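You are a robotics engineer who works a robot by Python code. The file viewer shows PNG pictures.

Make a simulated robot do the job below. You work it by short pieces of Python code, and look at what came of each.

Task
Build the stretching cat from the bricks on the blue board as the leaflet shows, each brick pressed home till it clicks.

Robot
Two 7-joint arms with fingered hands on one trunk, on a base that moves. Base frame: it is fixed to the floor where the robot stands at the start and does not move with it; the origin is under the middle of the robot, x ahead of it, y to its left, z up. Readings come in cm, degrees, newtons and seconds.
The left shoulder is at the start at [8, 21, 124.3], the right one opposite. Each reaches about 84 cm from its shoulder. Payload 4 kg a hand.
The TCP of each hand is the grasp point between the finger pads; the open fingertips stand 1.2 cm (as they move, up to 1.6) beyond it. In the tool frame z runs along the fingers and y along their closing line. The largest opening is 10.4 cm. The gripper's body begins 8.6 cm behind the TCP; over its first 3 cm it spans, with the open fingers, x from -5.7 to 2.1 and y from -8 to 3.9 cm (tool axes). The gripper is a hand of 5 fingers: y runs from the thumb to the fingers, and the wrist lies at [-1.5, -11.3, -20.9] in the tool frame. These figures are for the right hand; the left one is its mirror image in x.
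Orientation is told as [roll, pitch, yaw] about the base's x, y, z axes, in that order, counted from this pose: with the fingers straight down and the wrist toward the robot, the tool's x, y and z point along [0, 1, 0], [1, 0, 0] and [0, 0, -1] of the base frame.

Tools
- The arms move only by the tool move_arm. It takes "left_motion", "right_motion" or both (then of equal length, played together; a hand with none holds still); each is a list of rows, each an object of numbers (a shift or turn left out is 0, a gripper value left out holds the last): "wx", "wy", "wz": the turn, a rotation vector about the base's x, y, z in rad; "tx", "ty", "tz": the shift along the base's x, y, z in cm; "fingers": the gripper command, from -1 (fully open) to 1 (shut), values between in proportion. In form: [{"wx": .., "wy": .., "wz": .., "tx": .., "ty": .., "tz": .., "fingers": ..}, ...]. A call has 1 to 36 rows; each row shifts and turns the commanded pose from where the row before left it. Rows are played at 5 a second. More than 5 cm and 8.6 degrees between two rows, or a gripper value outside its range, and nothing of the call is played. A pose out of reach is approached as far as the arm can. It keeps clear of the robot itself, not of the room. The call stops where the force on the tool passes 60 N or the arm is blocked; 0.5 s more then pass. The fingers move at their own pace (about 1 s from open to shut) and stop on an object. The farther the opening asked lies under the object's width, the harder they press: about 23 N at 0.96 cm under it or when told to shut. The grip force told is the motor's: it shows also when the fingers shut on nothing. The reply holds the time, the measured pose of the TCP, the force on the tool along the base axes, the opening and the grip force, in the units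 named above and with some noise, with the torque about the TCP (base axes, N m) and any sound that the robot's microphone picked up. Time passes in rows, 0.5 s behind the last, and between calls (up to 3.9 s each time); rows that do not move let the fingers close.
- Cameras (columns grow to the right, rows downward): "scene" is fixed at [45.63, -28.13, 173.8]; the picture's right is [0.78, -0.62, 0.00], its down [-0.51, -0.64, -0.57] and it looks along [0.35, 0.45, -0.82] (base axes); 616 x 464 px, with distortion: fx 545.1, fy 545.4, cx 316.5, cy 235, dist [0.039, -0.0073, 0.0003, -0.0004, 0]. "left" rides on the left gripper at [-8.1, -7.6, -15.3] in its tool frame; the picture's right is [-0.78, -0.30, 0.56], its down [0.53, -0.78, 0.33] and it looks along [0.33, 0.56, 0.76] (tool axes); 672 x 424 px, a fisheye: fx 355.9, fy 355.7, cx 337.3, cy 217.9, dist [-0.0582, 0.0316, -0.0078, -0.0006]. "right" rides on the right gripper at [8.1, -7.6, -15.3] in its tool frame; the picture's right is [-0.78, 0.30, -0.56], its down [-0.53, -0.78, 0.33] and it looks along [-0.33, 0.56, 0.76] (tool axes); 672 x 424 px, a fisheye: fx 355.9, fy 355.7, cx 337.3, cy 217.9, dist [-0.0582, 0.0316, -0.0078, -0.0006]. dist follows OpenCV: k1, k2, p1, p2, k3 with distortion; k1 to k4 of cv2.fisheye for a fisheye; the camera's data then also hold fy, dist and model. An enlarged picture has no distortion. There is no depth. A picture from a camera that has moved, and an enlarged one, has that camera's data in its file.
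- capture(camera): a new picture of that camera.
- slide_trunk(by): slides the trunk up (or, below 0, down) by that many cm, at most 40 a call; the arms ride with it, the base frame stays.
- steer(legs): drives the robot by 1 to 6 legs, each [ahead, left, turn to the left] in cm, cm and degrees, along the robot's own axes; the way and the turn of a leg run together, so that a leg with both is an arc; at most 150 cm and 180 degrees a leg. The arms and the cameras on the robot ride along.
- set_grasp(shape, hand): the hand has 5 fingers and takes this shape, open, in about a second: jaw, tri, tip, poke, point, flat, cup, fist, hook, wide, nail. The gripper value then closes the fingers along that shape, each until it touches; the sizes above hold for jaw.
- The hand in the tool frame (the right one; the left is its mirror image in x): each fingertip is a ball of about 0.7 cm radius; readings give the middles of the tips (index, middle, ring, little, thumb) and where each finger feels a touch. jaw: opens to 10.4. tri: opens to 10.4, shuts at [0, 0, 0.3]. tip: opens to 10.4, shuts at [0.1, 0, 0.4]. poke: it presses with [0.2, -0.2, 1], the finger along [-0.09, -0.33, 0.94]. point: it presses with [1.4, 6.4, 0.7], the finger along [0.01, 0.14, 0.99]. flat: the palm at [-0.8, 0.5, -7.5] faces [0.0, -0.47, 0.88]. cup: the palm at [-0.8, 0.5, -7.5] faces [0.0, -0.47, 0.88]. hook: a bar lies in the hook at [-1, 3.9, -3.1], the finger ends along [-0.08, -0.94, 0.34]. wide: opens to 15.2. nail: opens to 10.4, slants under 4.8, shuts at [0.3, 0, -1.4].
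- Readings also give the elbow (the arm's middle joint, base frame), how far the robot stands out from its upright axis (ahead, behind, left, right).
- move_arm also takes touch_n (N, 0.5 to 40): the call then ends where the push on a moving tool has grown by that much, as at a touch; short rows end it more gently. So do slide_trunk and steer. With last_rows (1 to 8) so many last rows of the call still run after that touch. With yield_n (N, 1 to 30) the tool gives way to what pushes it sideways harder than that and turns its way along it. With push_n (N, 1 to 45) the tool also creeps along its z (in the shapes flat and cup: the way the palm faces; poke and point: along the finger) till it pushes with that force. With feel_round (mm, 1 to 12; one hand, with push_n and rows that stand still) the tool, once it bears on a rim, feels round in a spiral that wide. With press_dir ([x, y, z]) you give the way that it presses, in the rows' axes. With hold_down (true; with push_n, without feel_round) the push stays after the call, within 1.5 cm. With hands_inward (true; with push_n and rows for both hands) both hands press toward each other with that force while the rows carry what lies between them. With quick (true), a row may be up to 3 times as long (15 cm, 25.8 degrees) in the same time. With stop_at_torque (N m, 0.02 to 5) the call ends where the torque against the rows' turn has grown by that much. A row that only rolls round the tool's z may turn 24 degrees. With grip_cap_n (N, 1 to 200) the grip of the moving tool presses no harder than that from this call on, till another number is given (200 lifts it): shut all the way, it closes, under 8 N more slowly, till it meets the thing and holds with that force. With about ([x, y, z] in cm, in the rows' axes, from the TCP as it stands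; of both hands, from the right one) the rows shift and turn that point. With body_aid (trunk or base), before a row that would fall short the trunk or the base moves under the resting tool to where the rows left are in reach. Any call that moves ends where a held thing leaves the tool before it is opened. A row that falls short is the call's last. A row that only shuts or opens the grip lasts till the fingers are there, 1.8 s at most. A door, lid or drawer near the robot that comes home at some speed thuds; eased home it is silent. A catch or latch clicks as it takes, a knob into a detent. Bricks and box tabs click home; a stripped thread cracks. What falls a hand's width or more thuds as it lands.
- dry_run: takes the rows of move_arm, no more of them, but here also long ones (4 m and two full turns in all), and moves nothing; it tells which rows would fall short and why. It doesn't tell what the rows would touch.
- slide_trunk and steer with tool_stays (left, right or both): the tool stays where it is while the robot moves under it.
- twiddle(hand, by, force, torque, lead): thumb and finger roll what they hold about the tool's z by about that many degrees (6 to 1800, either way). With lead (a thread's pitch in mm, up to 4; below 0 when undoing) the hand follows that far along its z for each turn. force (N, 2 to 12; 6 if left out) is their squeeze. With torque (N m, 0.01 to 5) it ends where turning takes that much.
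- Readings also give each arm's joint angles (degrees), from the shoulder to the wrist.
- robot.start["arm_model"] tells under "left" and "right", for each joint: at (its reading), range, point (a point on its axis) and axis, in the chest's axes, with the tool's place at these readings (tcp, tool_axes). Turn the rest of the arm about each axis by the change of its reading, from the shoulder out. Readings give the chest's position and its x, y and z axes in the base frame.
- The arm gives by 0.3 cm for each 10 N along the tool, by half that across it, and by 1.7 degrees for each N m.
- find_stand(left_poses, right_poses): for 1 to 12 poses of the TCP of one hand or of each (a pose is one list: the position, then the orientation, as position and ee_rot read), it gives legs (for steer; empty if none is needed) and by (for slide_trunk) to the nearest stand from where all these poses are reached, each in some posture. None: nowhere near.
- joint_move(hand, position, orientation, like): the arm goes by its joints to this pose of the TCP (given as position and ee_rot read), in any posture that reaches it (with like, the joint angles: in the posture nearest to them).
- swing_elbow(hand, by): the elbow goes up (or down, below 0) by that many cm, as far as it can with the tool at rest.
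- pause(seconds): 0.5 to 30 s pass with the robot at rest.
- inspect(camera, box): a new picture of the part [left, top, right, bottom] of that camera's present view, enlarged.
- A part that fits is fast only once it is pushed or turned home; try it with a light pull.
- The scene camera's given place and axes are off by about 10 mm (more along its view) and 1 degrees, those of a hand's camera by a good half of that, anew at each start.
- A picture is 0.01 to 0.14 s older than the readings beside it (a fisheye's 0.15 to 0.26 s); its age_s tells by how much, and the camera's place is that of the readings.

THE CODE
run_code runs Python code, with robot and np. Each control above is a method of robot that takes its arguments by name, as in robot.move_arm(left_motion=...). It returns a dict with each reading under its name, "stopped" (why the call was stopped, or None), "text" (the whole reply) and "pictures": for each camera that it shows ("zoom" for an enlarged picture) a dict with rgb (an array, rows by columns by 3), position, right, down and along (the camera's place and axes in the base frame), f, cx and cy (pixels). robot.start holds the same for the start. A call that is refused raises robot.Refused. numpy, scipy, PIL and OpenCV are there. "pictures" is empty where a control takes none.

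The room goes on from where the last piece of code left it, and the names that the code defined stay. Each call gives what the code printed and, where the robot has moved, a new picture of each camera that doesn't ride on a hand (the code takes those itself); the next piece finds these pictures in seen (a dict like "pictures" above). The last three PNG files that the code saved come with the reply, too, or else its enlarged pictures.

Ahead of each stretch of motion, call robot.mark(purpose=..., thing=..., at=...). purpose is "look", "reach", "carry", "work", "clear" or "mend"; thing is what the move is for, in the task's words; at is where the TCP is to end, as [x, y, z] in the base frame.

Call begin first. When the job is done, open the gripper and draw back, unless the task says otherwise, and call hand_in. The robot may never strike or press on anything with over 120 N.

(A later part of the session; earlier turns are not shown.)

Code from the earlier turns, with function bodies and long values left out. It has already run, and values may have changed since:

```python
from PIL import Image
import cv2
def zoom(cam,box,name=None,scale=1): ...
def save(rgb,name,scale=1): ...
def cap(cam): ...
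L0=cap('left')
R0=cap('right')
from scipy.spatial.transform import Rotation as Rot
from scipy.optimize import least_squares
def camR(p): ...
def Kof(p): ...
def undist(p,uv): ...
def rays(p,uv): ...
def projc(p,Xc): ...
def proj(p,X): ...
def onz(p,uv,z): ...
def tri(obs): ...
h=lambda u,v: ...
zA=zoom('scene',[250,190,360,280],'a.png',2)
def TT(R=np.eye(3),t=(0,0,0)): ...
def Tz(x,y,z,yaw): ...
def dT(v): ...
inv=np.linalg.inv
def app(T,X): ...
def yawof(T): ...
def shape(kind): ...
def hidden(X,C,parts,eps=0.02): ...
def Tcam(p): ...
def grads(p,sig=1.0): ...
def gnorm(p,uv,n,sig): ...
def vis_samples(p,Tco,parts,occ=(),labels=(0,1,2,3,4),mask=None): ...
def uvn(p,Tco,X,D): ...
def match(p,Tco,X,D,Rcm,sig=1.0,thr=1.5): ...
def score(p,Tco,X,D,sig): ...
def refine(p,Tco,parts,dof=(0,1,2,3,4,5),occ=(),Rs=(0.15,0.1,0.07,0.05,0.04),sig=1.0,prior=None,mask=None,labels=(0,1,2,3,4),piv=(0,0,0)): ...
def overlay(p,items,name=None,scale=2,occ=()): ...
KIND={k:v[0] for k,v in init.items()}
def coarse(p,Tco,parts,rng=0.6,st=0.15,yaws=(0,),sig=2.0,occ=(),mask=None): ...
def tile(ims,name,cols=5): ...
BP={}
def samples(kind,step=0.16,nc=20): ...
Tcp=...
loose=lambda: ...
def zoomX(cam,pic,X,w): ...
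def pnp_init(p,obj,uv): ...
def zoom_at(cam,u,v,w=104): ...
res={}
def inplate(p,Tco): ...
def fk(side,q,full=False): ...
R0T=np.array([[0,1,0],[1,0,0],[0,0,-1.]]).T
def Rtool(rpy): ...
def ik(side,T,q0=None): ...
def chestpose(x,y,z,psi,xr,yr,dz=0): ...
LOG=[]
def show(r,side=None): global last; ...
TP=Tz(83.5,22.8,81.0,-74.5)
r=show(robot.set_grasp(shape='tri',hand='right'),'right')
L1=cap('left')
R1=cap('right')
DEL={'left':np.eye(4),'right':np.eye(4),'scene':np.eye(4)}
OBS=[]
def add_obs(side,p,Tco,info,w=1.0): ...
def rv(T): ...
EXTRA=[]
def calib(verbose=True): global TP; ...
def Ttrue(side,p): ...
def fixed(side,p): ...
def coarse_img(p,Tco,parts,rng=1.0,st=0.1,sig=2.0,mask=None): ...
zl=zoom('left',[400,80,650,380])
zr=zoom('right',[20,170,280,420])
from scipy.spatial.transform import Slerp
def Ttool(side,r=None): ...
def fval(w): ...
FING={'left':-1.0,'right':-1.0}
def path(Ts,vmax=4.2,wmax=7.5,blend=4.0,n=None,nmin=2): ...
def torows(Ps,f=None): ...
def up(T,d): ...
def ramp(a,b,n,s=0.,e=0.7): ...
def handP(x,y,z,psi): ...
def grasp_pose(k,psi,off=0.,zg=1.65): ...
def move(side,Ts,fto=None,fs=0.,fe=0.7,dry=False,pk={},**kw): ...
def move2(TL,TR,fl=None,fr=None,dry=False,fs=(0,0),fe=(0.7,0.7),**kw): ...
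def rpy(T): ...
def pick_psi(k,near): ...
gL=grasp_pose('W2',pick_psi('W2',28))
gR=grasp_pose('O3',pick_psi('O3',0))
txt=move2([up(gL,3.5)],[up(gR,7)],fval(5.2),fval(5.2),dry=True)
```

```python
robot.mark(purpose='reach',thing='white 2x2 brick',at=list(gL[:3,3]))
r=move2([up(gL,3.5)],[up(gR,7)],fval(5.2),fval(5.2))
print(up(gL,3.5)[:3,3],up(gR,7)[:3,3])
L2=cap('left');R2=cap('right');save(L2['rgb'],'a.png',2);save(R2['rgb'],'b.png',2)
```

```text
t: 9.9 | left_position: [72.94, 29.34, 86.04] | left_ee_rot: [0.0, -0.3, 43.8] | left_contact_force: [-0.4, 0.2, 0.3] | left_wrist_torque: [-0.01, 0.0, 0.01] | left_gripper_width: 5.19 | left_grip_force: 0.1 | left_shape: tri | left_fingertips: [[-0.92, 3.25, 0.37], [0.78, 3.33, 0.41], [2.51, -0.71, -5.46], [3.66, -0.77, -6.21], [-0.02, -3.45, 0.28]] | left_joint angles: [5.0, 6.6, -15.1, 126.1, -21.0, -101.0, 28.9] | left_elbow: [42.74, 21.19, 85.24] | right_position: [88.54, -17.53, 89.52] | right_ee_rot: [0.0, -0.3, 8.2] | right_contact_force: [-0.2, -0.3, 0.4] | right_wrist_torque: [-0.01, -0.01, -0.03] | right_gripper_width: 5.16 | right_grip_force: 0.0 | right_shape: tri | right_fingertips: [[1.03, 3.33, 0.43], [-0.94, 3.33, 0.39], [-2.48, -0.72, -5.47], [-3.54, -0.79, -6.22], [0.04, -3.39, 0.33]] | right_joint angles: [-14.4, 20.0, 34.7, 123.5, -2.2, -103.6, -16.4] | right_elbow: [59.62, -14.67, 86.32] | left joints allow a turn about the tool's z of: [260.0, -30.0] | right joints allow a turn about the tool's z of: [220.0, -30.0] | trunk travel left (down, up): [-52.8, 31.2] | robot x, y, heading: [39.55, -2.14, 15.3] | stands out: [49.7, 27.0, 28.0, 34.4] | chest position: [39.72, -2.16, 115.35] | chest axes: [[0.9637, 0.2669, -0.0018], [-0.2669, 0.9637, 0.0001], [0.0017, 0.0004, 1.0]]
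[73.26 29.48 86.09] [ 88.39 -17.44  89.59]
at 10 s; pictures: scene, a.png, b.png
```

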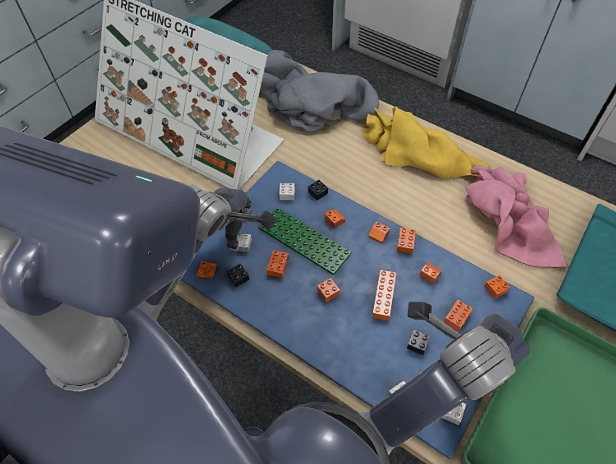

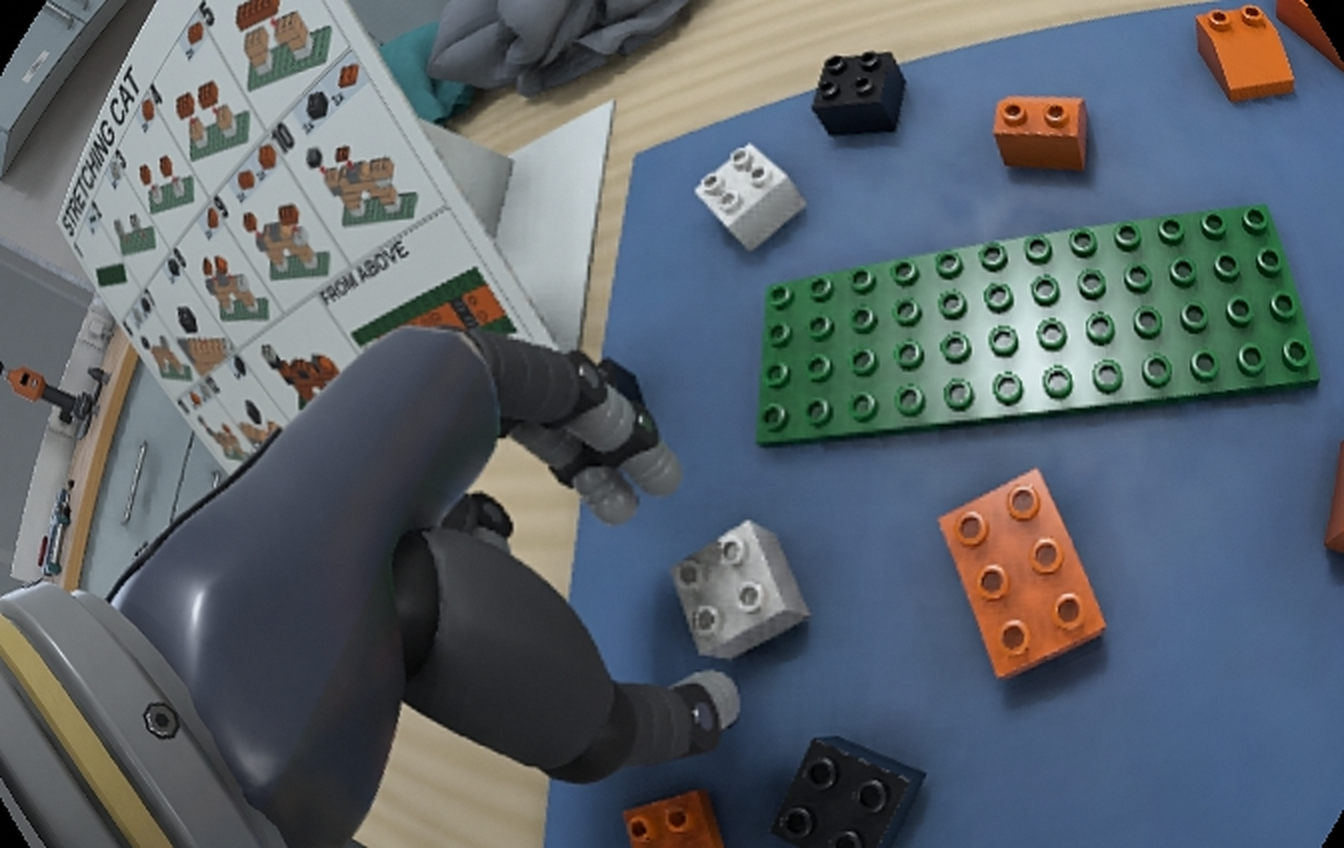

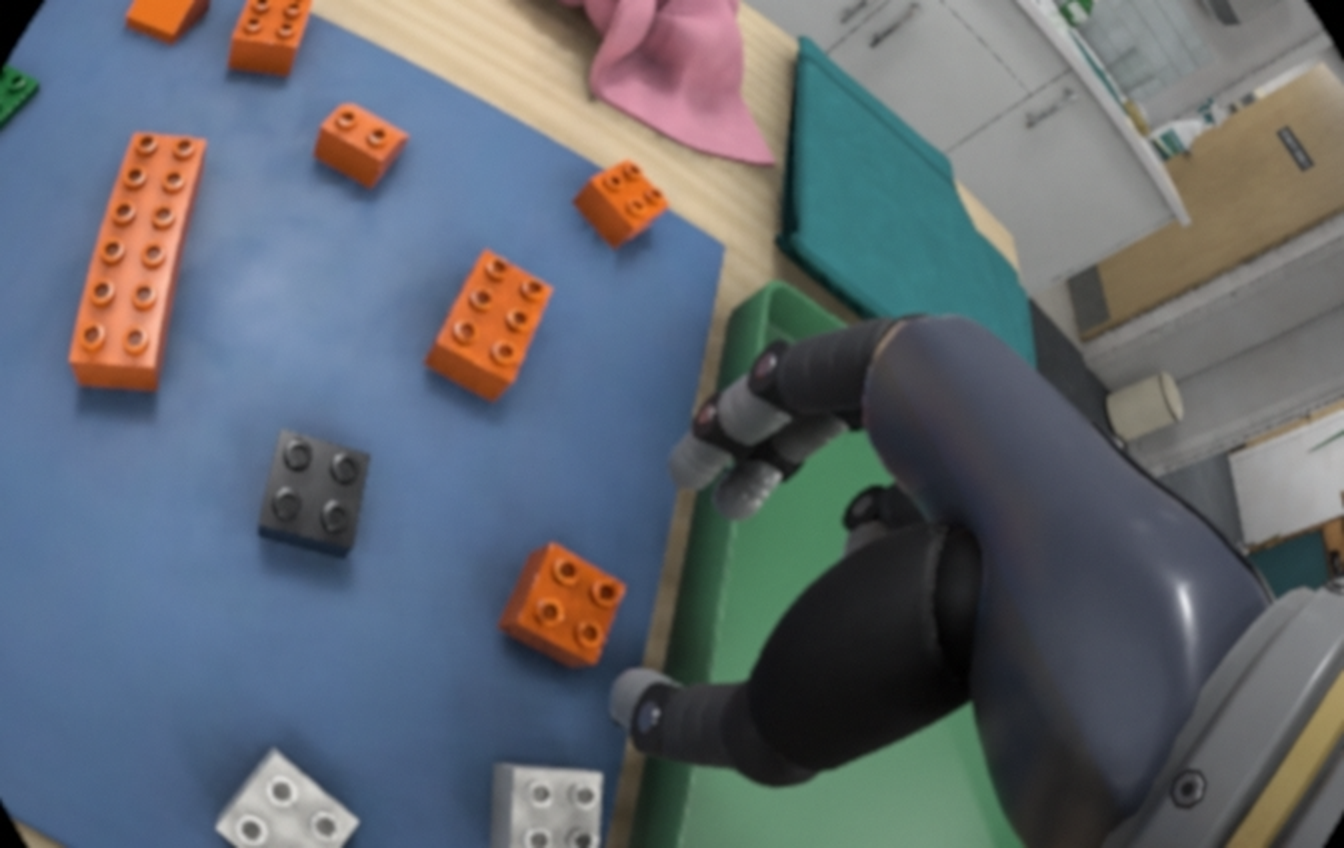

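```python
MOUNT={}
for side,ps in(('left',[L0]),('right',[R0])):
    print(inv(Ttool(side,robot.start))@Tcam(ps[0]))
for side,sg in(('left',-1),('right',1)):
    ps={'left':[(L0,robot.start),(L1,LOG[3])],'right':[(R0,robot.start),(R1,LOG[3])]}[side]
    Ms=[inv(Ttool(side,r))@Tcam(p) for p,r in ps];print([M[:3,3] for M in Ms],[rv(inv(Ms[0])@M) for M in Ms])
    MOUNT[side]=TT(Rot.from_matrix([M[:3,:3] for M in Ms]).mean().as_matrix(),np.mean([M[:3,3] for M in Ms],0))
def tool_of(side,p): return Tcam(p)@inv(MOUNT[side])
zl=zoom('left',[330,60,640,370]);zr=zoom('right',[30,60,340,370])
for side,z in(('left',zl),('right',zr)):
    T=inv(Ttrue(side,z))@TP;T=coarse_img(z,T,loose(),rng=0.6)
    T,info=refine(z,T,loose(),Rs=(0.3,0.2,0.15,0.1,0.07,0.05));print(side,info['inl'],info['med'],tool_of(side,z)[:3,3],rpy(tool_of(side,z)));add_obs(side,z,T,info)
calib()
def draw_tips(side,z,name,r=None,items=()):
    r=r or last;im=overlay(z,items,scale=2);Tct=inv(MOUNT[side]@DEL[side])
    for t in np.array(r[side+'_fingertips'])[[0,1,4]]:
        c=app(Tct,t);d=c/np.linalg.norm(c);e1=np.cross(d,[0,0,1]);e1/=np.linalg.norm(e1);e2=np.cross(d,e1);a=np.linspace(0,6.28,40)
        for u in (projc(z,c+0.7*(np.outer(np.cos(a),e1)+np.outer(np.sin(a),e2)))+.5)*2-.5: cv2.circle(im,(int(u[0]),int(u[1])),1,(255,0,0),-1)
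    Image.fromarray(im).save(name)
tl=zoom_at('left',335,300,170);tr=zoom_at('right',340,300,170)
draw_tips('left',tl,'a.png');draw_tips('right',tr,'b.png')
```

```text
[[ -0.78   0.53   0.33  -8.21]
 [ -0.3   -0.78   0.56  -7.78]
 [  0.56   0.33   0.76 -15.26]
 [  0.     0.     0.     1.  ]]
[[ -0.78  -0.53  -0.33   7.98]
 [  0.3   -0.78   0.55  -7.78]
 [ -0.56   0.33   0.76 -15.31]
 [  0.     0.     0.     1.  ]]
[array([ -8.21,  -7.78, -15.26]), array([ -8.26,  -7.7 , -15.3 ])] [array([-0., -0., -0.]), array([ 0.  , -0.18,  0.12])]
[array([  7.98,  -7.78, -15.31]), array([  8.07,  -7.72, -15.07])] [array([ 0.,  0., -0.]), array([ 0.01,  0.11, -0.04])]
left 0.8822931490140272 0.01153282296377188 [73.15 29.49 86.15] [-0.11 -0.23 43.77]
right 0.8063241106719368 0.02237366705178201 [ 88.52 -17.54  89.64] [ 0.04 -0.31  8.21]
TP [ 84.05  22.62  80.96 -74.72] sd [0.14 0.13 0.26 0.14]
dL [ 0.03 -0.4  -0.15  0.05  0.5  -0.04] dR [-0.4  -0.53  0.25 -0.38  0.14 -0.32] dS [ 0.02 -0.15  0.1   0.24  0.51 -0.04]
   scene [ 0.   -0.   -0.   -0.01  0.02  0.01]
   left [-0.02 -0.01 -0.04 -0.02  0.    0.02]
   right [-0.01  0.04 -0.03 -0.    0.02 -0.  ]
   left [-0.05  0.    0.02  0.08  0.07 -0.01]
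   right [-0.02 -0.   -0.09 -0.03  0.04  0.02]
   left [ 0.04  0.02 -0.02  0.05 -0.04  0.  ]
   right [ 0.03 -0.02  0.11  0.02  0.04  0.03]
at 10 s; pictures: a.png, b.png
```

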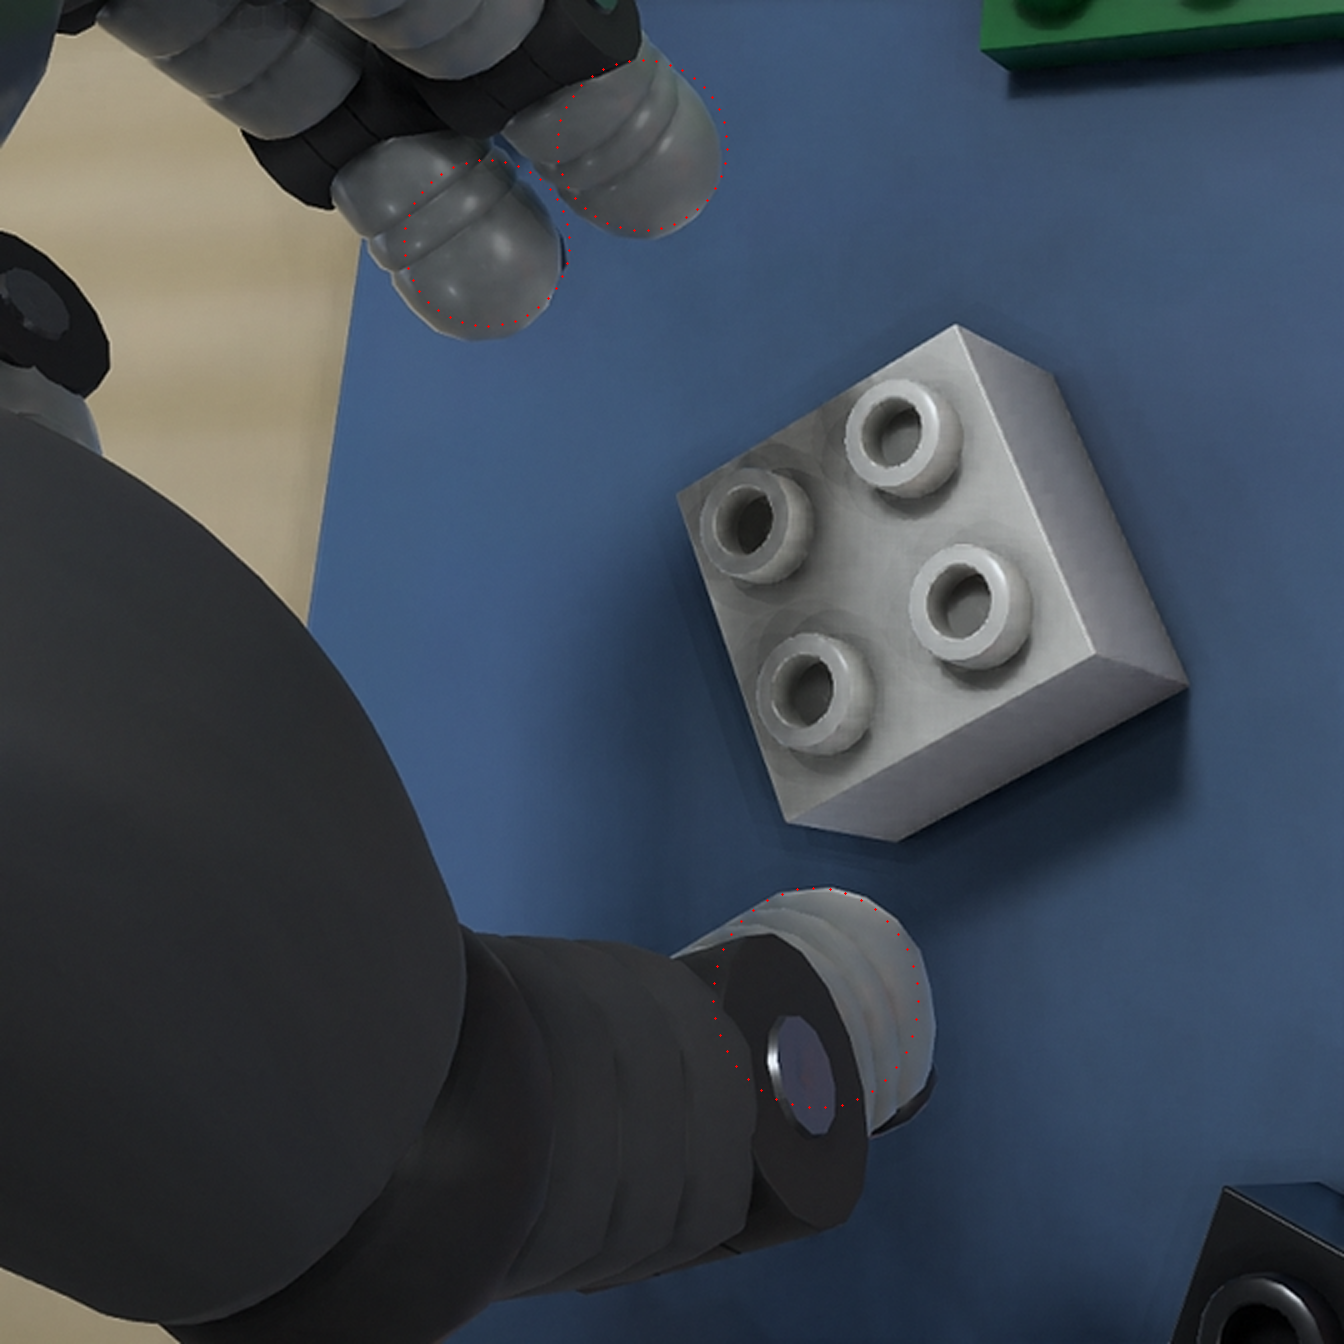

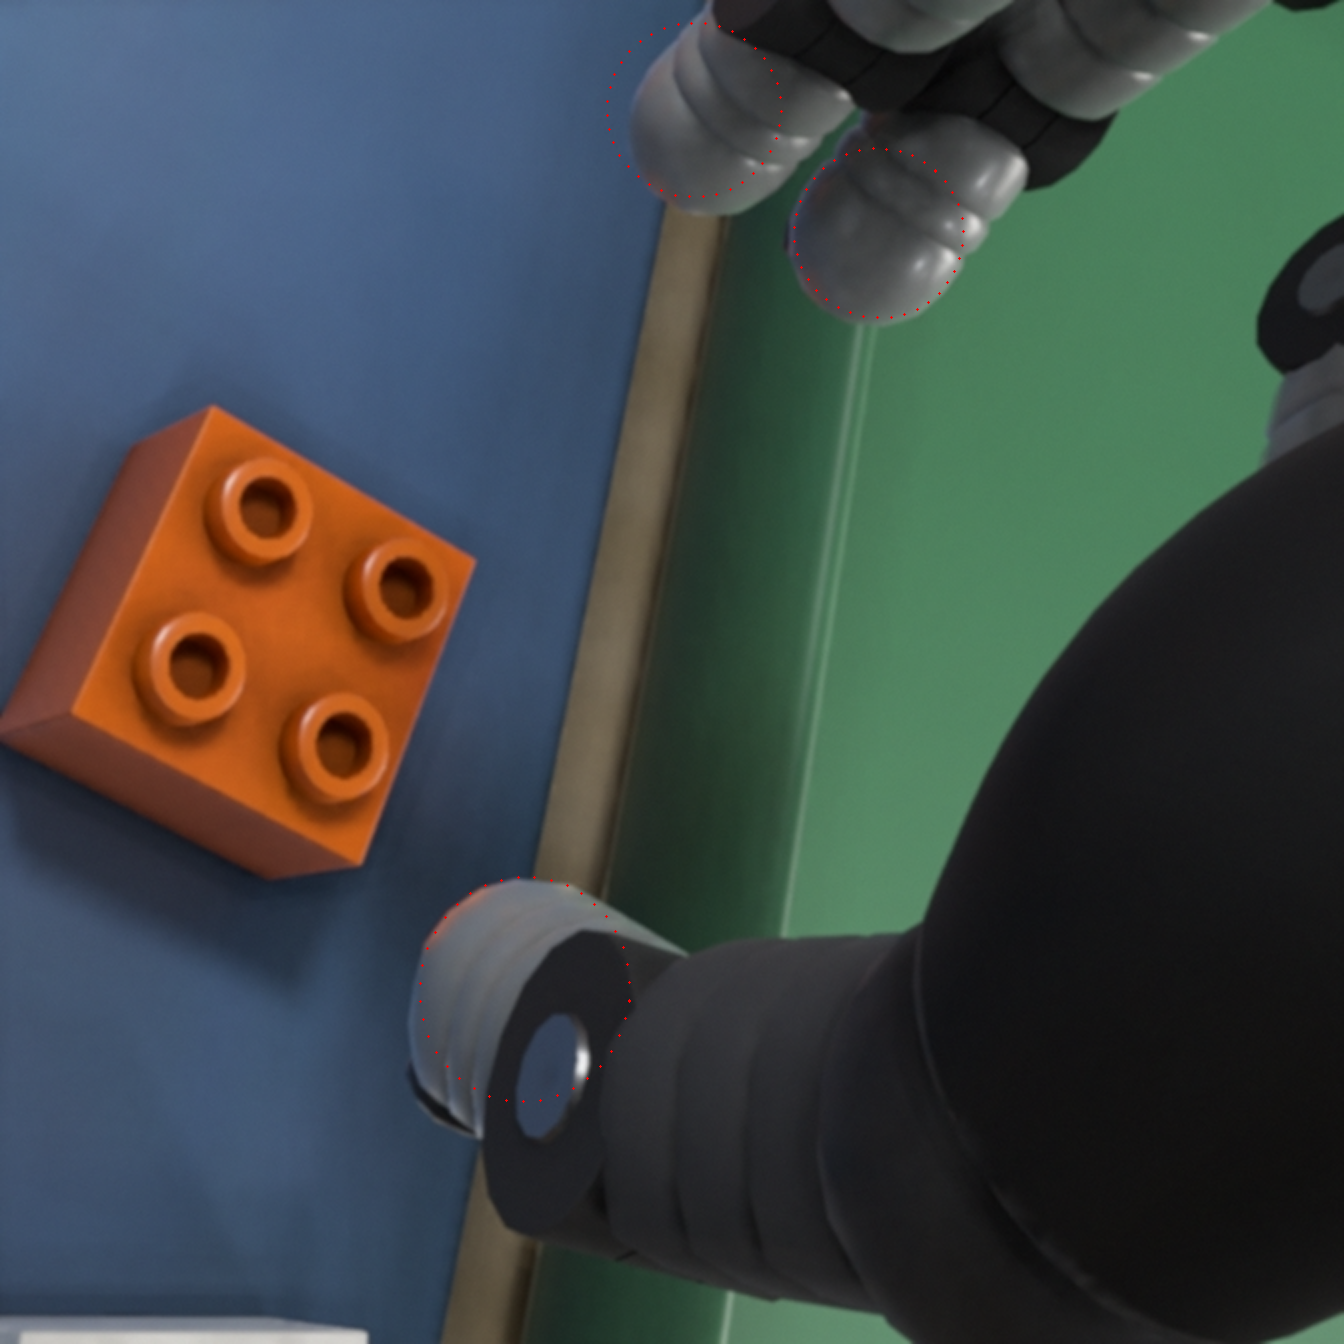

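```python
print(L2['position'],zl['position'],tl['position'],R2['position'],zr['position'],tr['position'])
def Ttool(side,r=None):
    if r is not None: return TT(Rtool(r[side+'_ee_rot']),r[side+'_position'])
    return tool_of(side,cap(side))
def view(side,Xw,wcm,p0=None):
    """enlarged picture round the world point Xw, about wcm wide"""
    p0=p0 or cap(side);q=fixed(side,p0);u=proj(q,Xw)[0];w=wcm*p0['f']/np.linalg.norm(np.array(Xw)-q['position'])
    return zoom_at(side,u[0],u[1],max(w,112 if side!='scene' else 104))
def see_brick(side,k,name=None):
    z=view(side,app(TP@BP[k],[0,0,1]),8 if KIND[k]!='26' else 13);parts=[(KIND[k],np.eye(4))]
    T=inv(Ttrue(side,z))@TP@BP[k];T=coarse(z,T,parts,rng=0.3,st=0.05,sig=2.0)[0]
    T,info=refine(z,T,parts,dof=(0,1,2,5),Rs=(0.12,0.08,0.05,0.04),prior=[.3,.3,.1,1,1,2]);W=Ttrue(side,z)@T
    E=inv(TP@BP[k])@W;print(k,'off',E[:3,3],'yaw %.1f'%yawof(E),'inl %.2f med %.3f'%(info['inl'],info['med']))
    if name: overlay(z,[(T,parts)],name,1.5)
    return W,tool_of(side,z)
def grasp_from(W,k,psi,off=0.,zg=1.65):
    rel=pick_psi(k,psi)-yawof(BP[k]);return W@Tz(0,0,0,rel)@TT(Rtool([0,0,90]),[off,0,zg])
W,T0=see_brick('left','W2')
g=grasp_from(W,'W2',28);print(g[:3,3],rpy(g),T0[:3,3])
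def descend_grip(side,g,w=2.0,**kw):
    rows=torows(path([Ttool(side),g],vmax=1.6))+[{'fingers':fval(w)}]
    r=show(robot.move_arm(**{side+'_motion':rows},**kw),side);FING[side]=fval(w);return r
robot.mark(purpose='reach',thing='white 2x2 brick',at=list(g[:3,3]))
r=descend_grip('left',g)
tl=zoom_at('left',335,300,150);draw_tips('left',tl,'a.png');print(tool_of('left',tl)[:3,3])
```

```text
[ 73.19  18.17 101.41] [ 73.19  18.17 101.41] [ 73.19  18.17 101.41] [ 79.62 -10.72 104.8 ] [ 79.62 -10.72 104.8 ] [ 79.62 -10.72 104.8 ]
W2 off [ 0.04 -0.01 -0.07] yaw 0.0 inl 0.97 med 0.003
[73.51 29.57 82.55] [-0.    0.   43.86] [73.15 29.49 86.15]
t: 12.6 | left_position: [73.63, 29.35, 82.63] | left_ee_rot: [0.0, 0.1, 43.7] | left_contact_force: [0.9, 1.3, 0.7] | left_wrist_torque: [-0.05, 0.04, -0.01] | left_gripper_width: 2.11 | left_grip_force: 7.2 | left_shape: tri | left_fingertips: [[-0.92, 1.75, 0.42], [0.86, 1.69, 0.27], [2.41, -0.75, -5.86], [3.6, -0.76, -6.51], [0.06, -1.95, 0.29]] | left_touch: [[-0.95, 1.48, 0.4], [0.72, 1.59, 0.6], -, -, [0.06, -1.73, 0.3]] | left_joint angles: [5.1, 2.0, -14.9, 121.9, -21.3, -93.0, 31.2] | left joints allow a turn about the tool's z of: [250.0, -40.0] | robot x, y, heading: [39.55, -2.14, 15.3]
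[73.58 29.46 82.64]
at 13 s; pictures: scene, a.png
```

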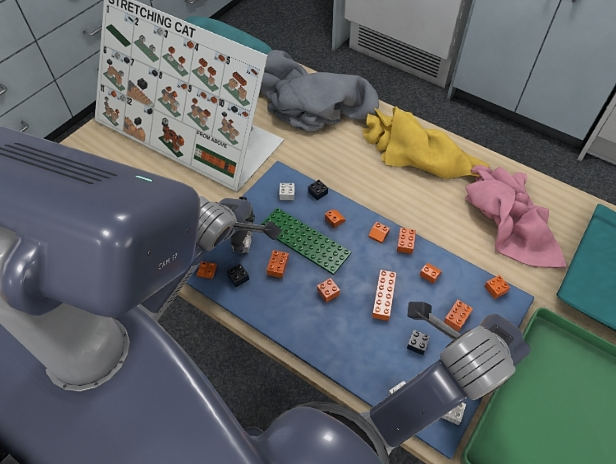

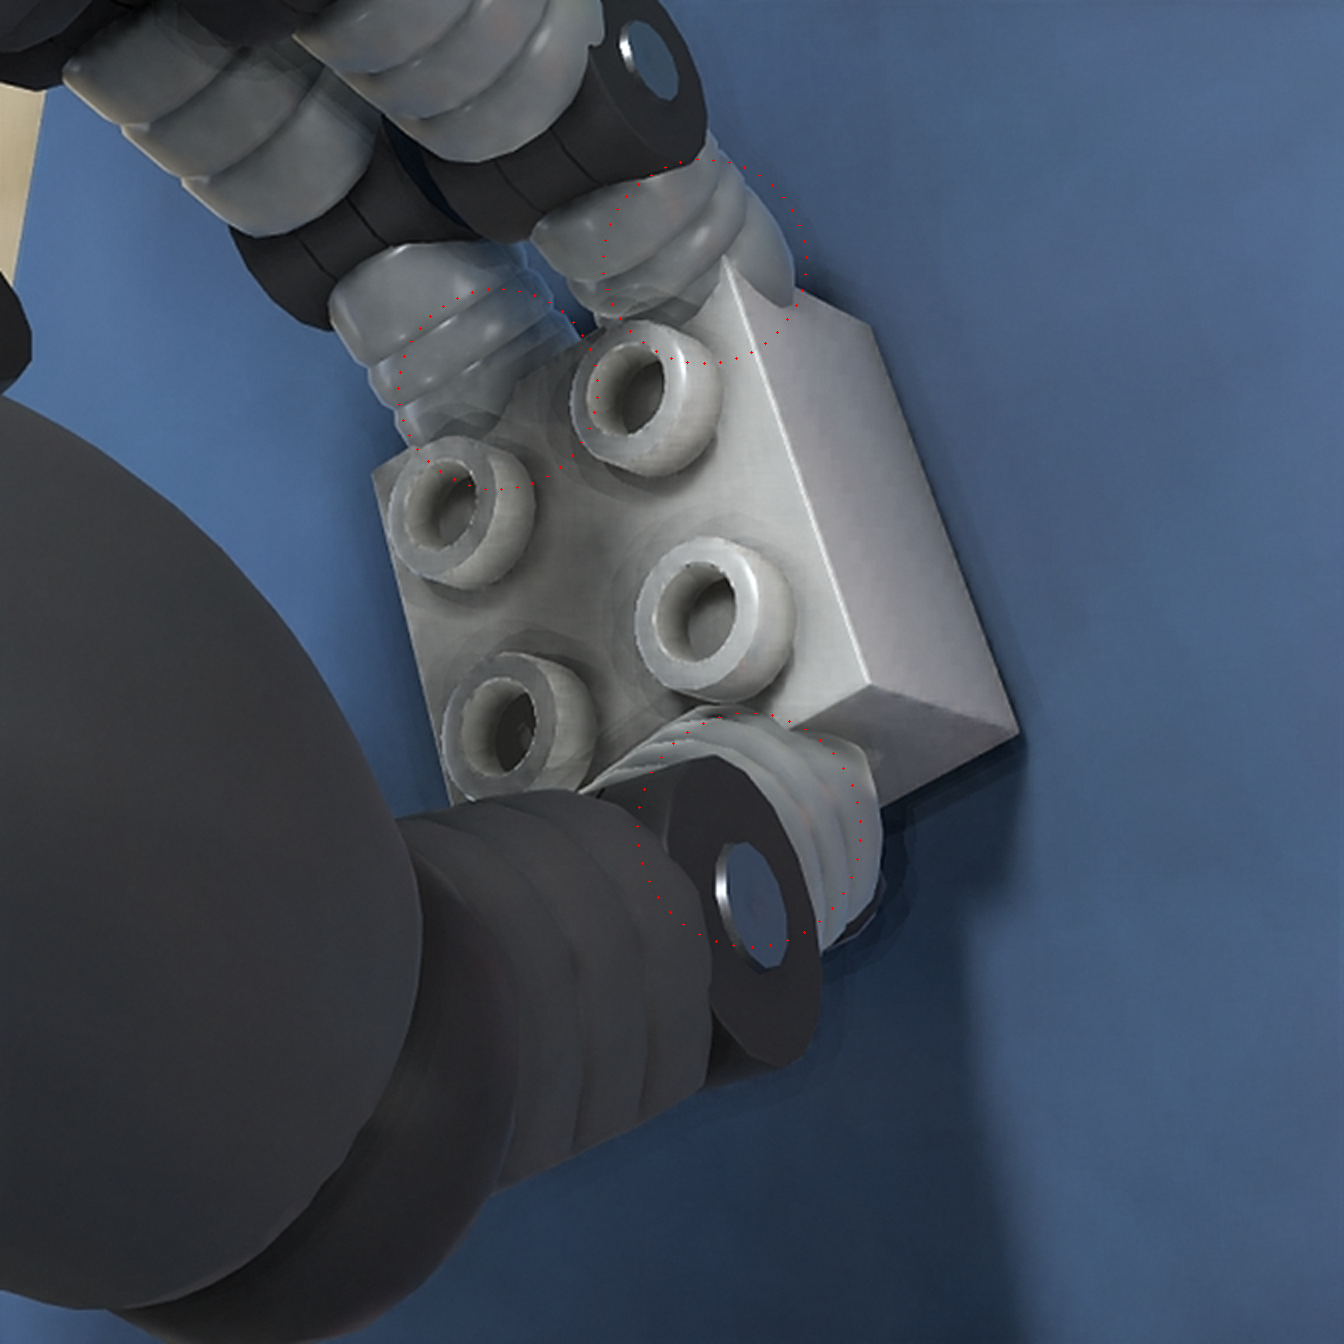

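```python
r=show(robot.pause(seconds=0.5),'left')
def finger_mask(side,z,r=None,rad=0.95):
    r=r or last;Tct=inv(MOUNT[side]@DEL[side]);m=np.ones(z['rgb'].shape[:2],np.uint8);sg=-1 if side=='left' else 1
    tips=np.array(r[side+'_fingertips'])
    def ball(t,rr):
        c=app(Tct,t);u=projc(z,c)[0];cv2.circle(m,(int(u[0]),int(u[1])),int(rr*z['f']/c[2]),0,-1)
    th=tips[4]
    for s in np.linspace(0,1,12): ball(th+s*np.array([0,-1.4,-3.2]),rad+0.15*s)
    for s in np.linspace(0,1,12): ball(th+np.array([0,-1.4,-3.2])+s*np.array([-0.3*sg,-0.3,-4.5]),1.3+0.5*s)
    return m>0
def inhand(side,k,guess,name=None,mask=True,rng=0.3):
    """guess, result: brick pose in the tool frame"""
    p0=cap(side);z=view(side,app(tool_of(side,p0)@guess,[0,0,1]),7.5 if KIND[k]!='26' else 13,p0);parts=[(KIND[k],np.eye(4))]
    m=finger_mask(side,z) if mask else None;M=MOUNT[side]@DEL[side];T=inv(M)@guess
    T=coarse(z,T,parts,rng=rng,st=0.04,sig=2.5,yaws=(-3,0,3),mask=m)[0]
    T,info=refine(z,T,parts,Rs=(0.15,0.12,0.08,0.06,0.04,0.03),prior=[.2,.2,.2,3,3,3],mask=m,piv=(0,0,1.5));Hn=M@T
    E=inv(guess)@Hn;print(k,'in hand',Hn[:3,3],'rot',rv(inv(TT(Rtool([0,0,90]).T))@Hn),'change',E[:3,3],rv(E),'inl %.2f med %.3f'%(info['inl'],info['med']))
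    if name:
        im=overlay(z,[(T,parts)],None,1.5)
        if m is not None:
            e=cv2.resize(m.astype(np.uint8),im.shape[1::-1]);im[cv2.morphologyEx(e,cv2.MORPH_GRADIENT,np.ones((2,2)))>0]=(255,0,0)
        Image.fromarray(im).save(name)
    return Hn,tool_of(side,z),info
Hg=inv(Ttool('left'))@W
Hn,T0,info=inhand('left','W2',Hg,'a.png')
zoom_at('scene',243,236);
```

```text
t: 13.1 | left_position: [73.61, 29.33, 82.61] | left_ee_rot: [0.0, 0.2, 43.7] | left_contact_force: [0.7, -0.2, 1.4] | left_mean force: [0.94, 1.44, 2.14] | left_wrist_torque: [-0.04, 0.07, -0.03] | left_gripper_width: 2.06 | left_grip_force: 2.0 | left_shape: tri | left_fingertips: [[-0.92, 1.75, 0.42], [0.87, 1.8, 0.39], [2.49, -0.65, -6.27], [3.6, -0.69, -6.76], [-0.02, -2.06, 0.31]] | left_touch: [[-0.88, 1.43, 0.38], [0.79, 1.4, 0.32], -, -, [0.03, -1.74, 0.27]] | left_joint angles: [5.1, 2.0, -14.9, 121.9, -21.3, -93.1, 31.2] | robot x, y, heading: [39.55, -2.14, 15.3]
W2 in hand [ 0.28 -0.23  1.74] rot [-0.86  0.3  -0.52] change [-0.16 -0.29 -0.  ] [-1.2  0.3 -0.6] inl 0.91 med 0.004
at 13 s; pictures: scene, a.png
```

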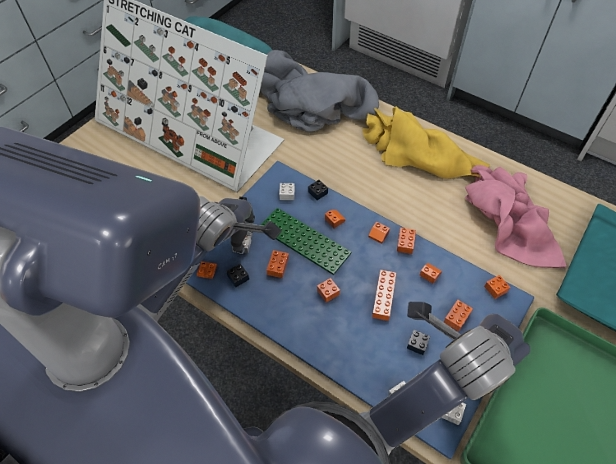

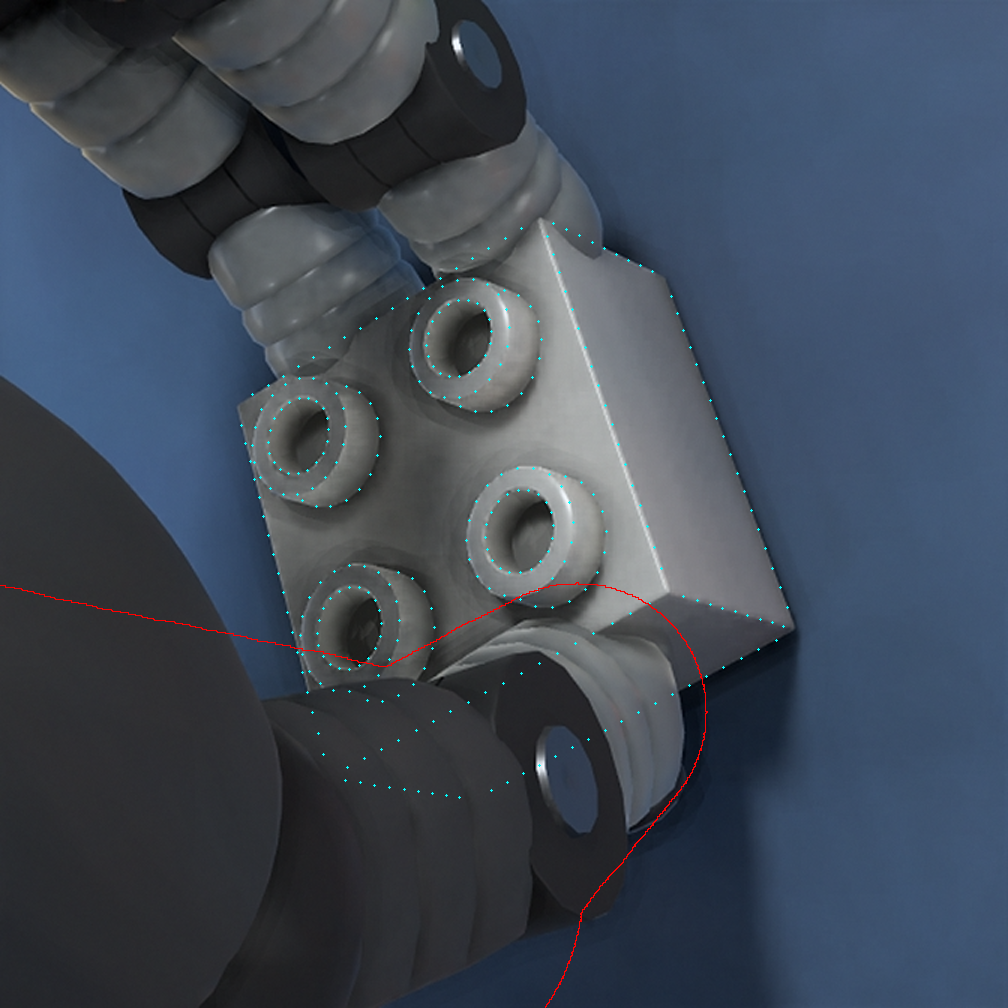

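```python
r=show(robot.move_arm(left_motion=[{'fingers':1.0}],grip_cap_n=16),'left');FING['left']=1.0
Hn,T0,info=inhand('left','W2',Hn,'a.png')
```

```text
t: 14.1 | left_position: [73.6, 29.32, 82.59] | left_ee_rot: [0.0, 0.2, 43.7] | left_contact_force: [0.5, 0.0, 1.8] | left_mean force: [1.21, 1.36, 1.95] | left_wrist_torque: [0.07, -0.05, 0.05] | left_gripper_width: 1.82 | left_grip_force: 16.4 | left_shape: tri | left_fingertips: [[-0.82, 1.52, 0.42], [0.77, 1.56, 0.44], [2.47, -0.47, -6.46], [3.82, -0.62, -6.96], [0.03, -1.96, 0.3]] | left_joint angles: [5.1, 1.9, -14.9, 121.9, -21.3, -93.1, 31.2] | left joints allow a turn about the tool's z of: [250.0, -40.0] | robot x, y, heading: [39.55, -2.14, 15.3]
W2 in hand [ 0.31 -0.29  1.67] rot [-2.47  0.31 -0.48] change [-0.03 -0.06  0.07] [-1.61  0.    0.04] inl 0.91 med 0.003
at 14 s; pictures: scene, a.png
```

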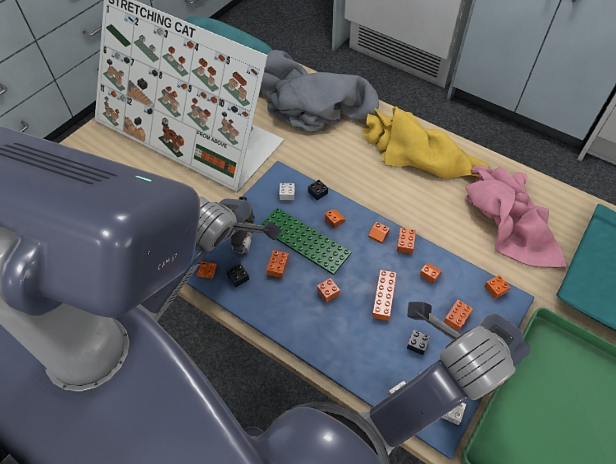

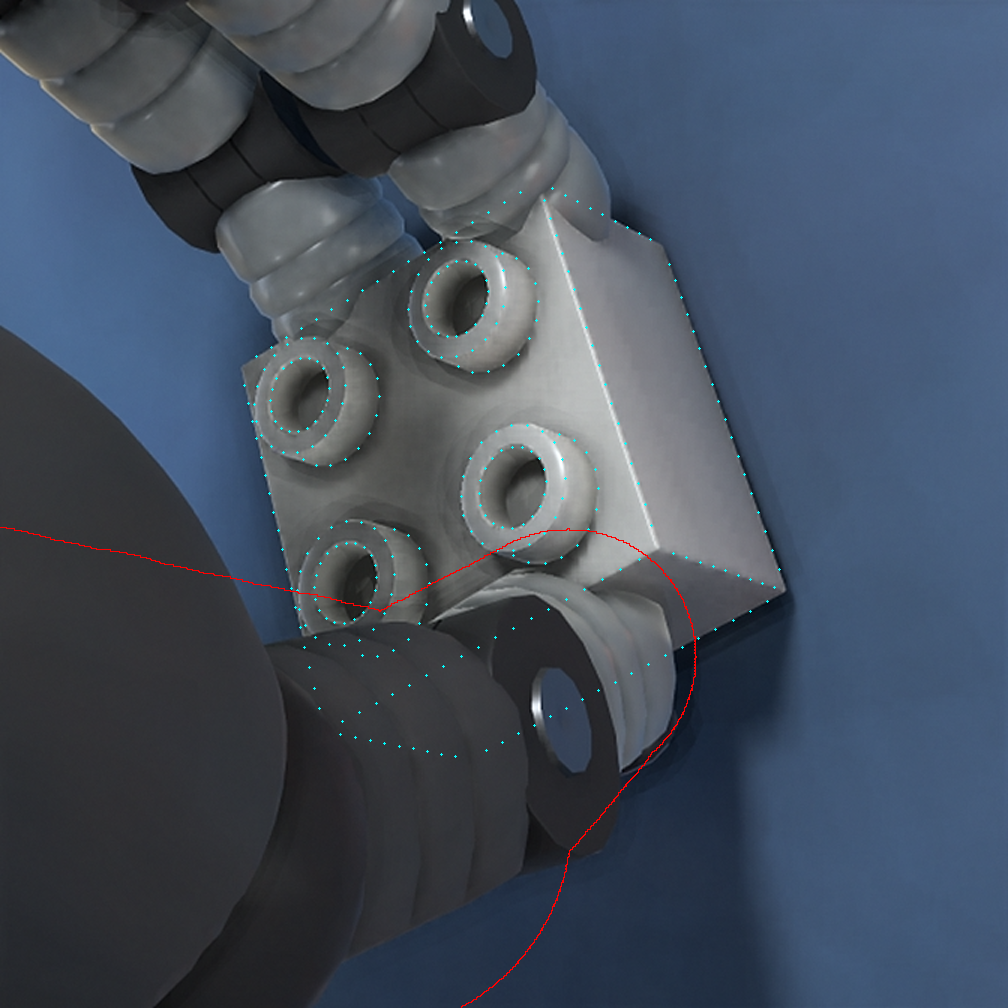

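```python
def slot(c0,n,lev,yaw=0): return Tz((c0+n/2)*1.6-9.6,0,0.635+1.92*lev,yaw)
BUILT=[('base',np.eye(4))]
TS=TP.copy()   # pose of the plate (it may shift)
def sym_to(Hn,k,psi=0):
    """re-label the held brick's axes so that it reads yaw 0 with the hand at yaw 0"""
    per=90 if KIND[k] in('22','pl') else 180
    y=yawof(TT(Rtool([0,0,90]))@Hn);return Hn@Tz(0,0,0,-per*round(y/per))
def carry(side,Hn,tgt,clear,hover=1.2,via=None,dry=False,lift=None):
    T0=Ttool(side);Tg=TS@tgt@inv(Hn);B0=T0@Hn
    a=up(T0,(lift if lift is not None else clear)-(B0[2,3]-TP[2,3]));b=up(Tg,max(hover+1.0,clear-tgt[2,3]))
    return move(side,[a]+(via or [])+[b,up(Tg,hover)],dry=dry,pk=dict(blend=3.0))
def see_struct(side,tgt,held=None,name=None,wcm=13,rng=0.3,shift=None,add=True):
    p0=cap(side);sh=(2.0 if side=='left' else -2.0) if shift is None else shift
    z=view(side,app(TS,tgt[:3,3]+[sh,0,-0.5]),wcm,p0);m=hand_mask(side,z);T=inv(Ttrue(side,z))@TS
    occ=[] if held is None else [(held[0],inv(TS)@tool_of(side,z)@held[1])]
    T=coarse(z,T,BUILT,rng=rng,st=0.05,sig=2.0,mask=m,occ=occ)[0]
    T,info=refine(z,T,BUILT,Rs=(0.15,0.1,0.07,0.05,0.04),prior=[.3,.3,.2,.5,.5,1],mask=m,occ=occ,piv=tgt[:3,3])
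    W=Ttrue(side,z)@T;E=inv(TS@tgt)@W@tgt;print('structure off',E[:3,3],rv(E),'inl %.2f med %.3f n %d'%(info['inl'],info['med'],info['n']))
    if name: overlay(z,[(T,BUILT)],name,1.5,occ=occ)
    return W,z,T,info
def hand_mask(side,z,r=None):
    r=r or last;Tct=inv(MOUNT[side]@DEL[side]);m=finger_mask(side,z,r).astype(np.uint8);sg=-1 if side=='left' else 1
    tips=np.array(r[side+'_fingertips'])
    def ball(t,rr):
        c=app(Tct,t);u=projc(z,c)[0];cv2.circle(m,(int(u[0]),int(u[1])),int(rr*z['f']/c[2]),0,-1)
    for i in (0,1):
        for s in np.linspace(0,1,12): ball(tips[i]+s*np.array([0,1.6,-4.0]),0.85+0.2*s)
    ball(np.array([-0.5*sg,1.5,-7]),2.8);ball(np.array([-0.3*sg,-3.0,-7]),2.4)
    return m>0
Hn=sym_to(Hn,'W2');tgt=slot(2,2,0)
robot.mark(purpose='carry',thing='white 2x2 brick',at=list((TS@tgt@inv(Hn))[:3,3]))
r=carry('left',Hn,tgt,clear=3.2)
Hn,T0,info=inhand('left','W2',Hn,'a.png')
Wp,z,T,info=see_struct('left',tgt,('22',Hn),'b.png')
E=inv(Wp@tgt)@T0@Hn;print('brick vs slot',E[:3,3],rv(E))
```

```text
t: 16.3 | left_position: [83.26, 26.85, 84.25] | left_ee_rot: [-0.4, -2.8, 16.1] | left_contact_force: [0.2, -0.3, -1.1] | left_wrist_torque: [-0.02, -0.01, -0.04] | left_gripper_width: 1.82 | left_grip_force: 15.8 | left_shape: tri | left_fingertips: [[-0.97, 1.49, 0.41], [0.77, 1.56, 0.44], [2.62, -0.4, -6.62], [3.73, -0.53, -7.03], [0.03, -1.96, 0.3]] | left_touch: [[-0.85, 1.44, 0.36], [0.7, 1.43, 0.74], -, -, [0.0, -1.66, 0.37]] | left_joint angles: [6.3, 15.8, -14.5, 109.6, -2.0, -85.4, 9.2] | left joints allow a turn about the tool's z of: [210.0, -190.0] | robot x, y, heading: [39.55, -2.14, 15.3]
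W2 in hand [ 0.33 -0.28  1.65] rot [-2.75 -0.1  -1.21] change [-0.02  0.01  0.02] [-0.27 -0.4  -0.74] inl 0.92 med 0.003
structure off [-0.05 -0.02 -0.  ] [-0.09  0.    0.07] inl 0.87 med 0.008 n 1439
brick vs slot [0.18 0.12 1.08] [ 0.13 -0.39 -0.53]
at 16 s; pictures: scene, a.png, b.png
```

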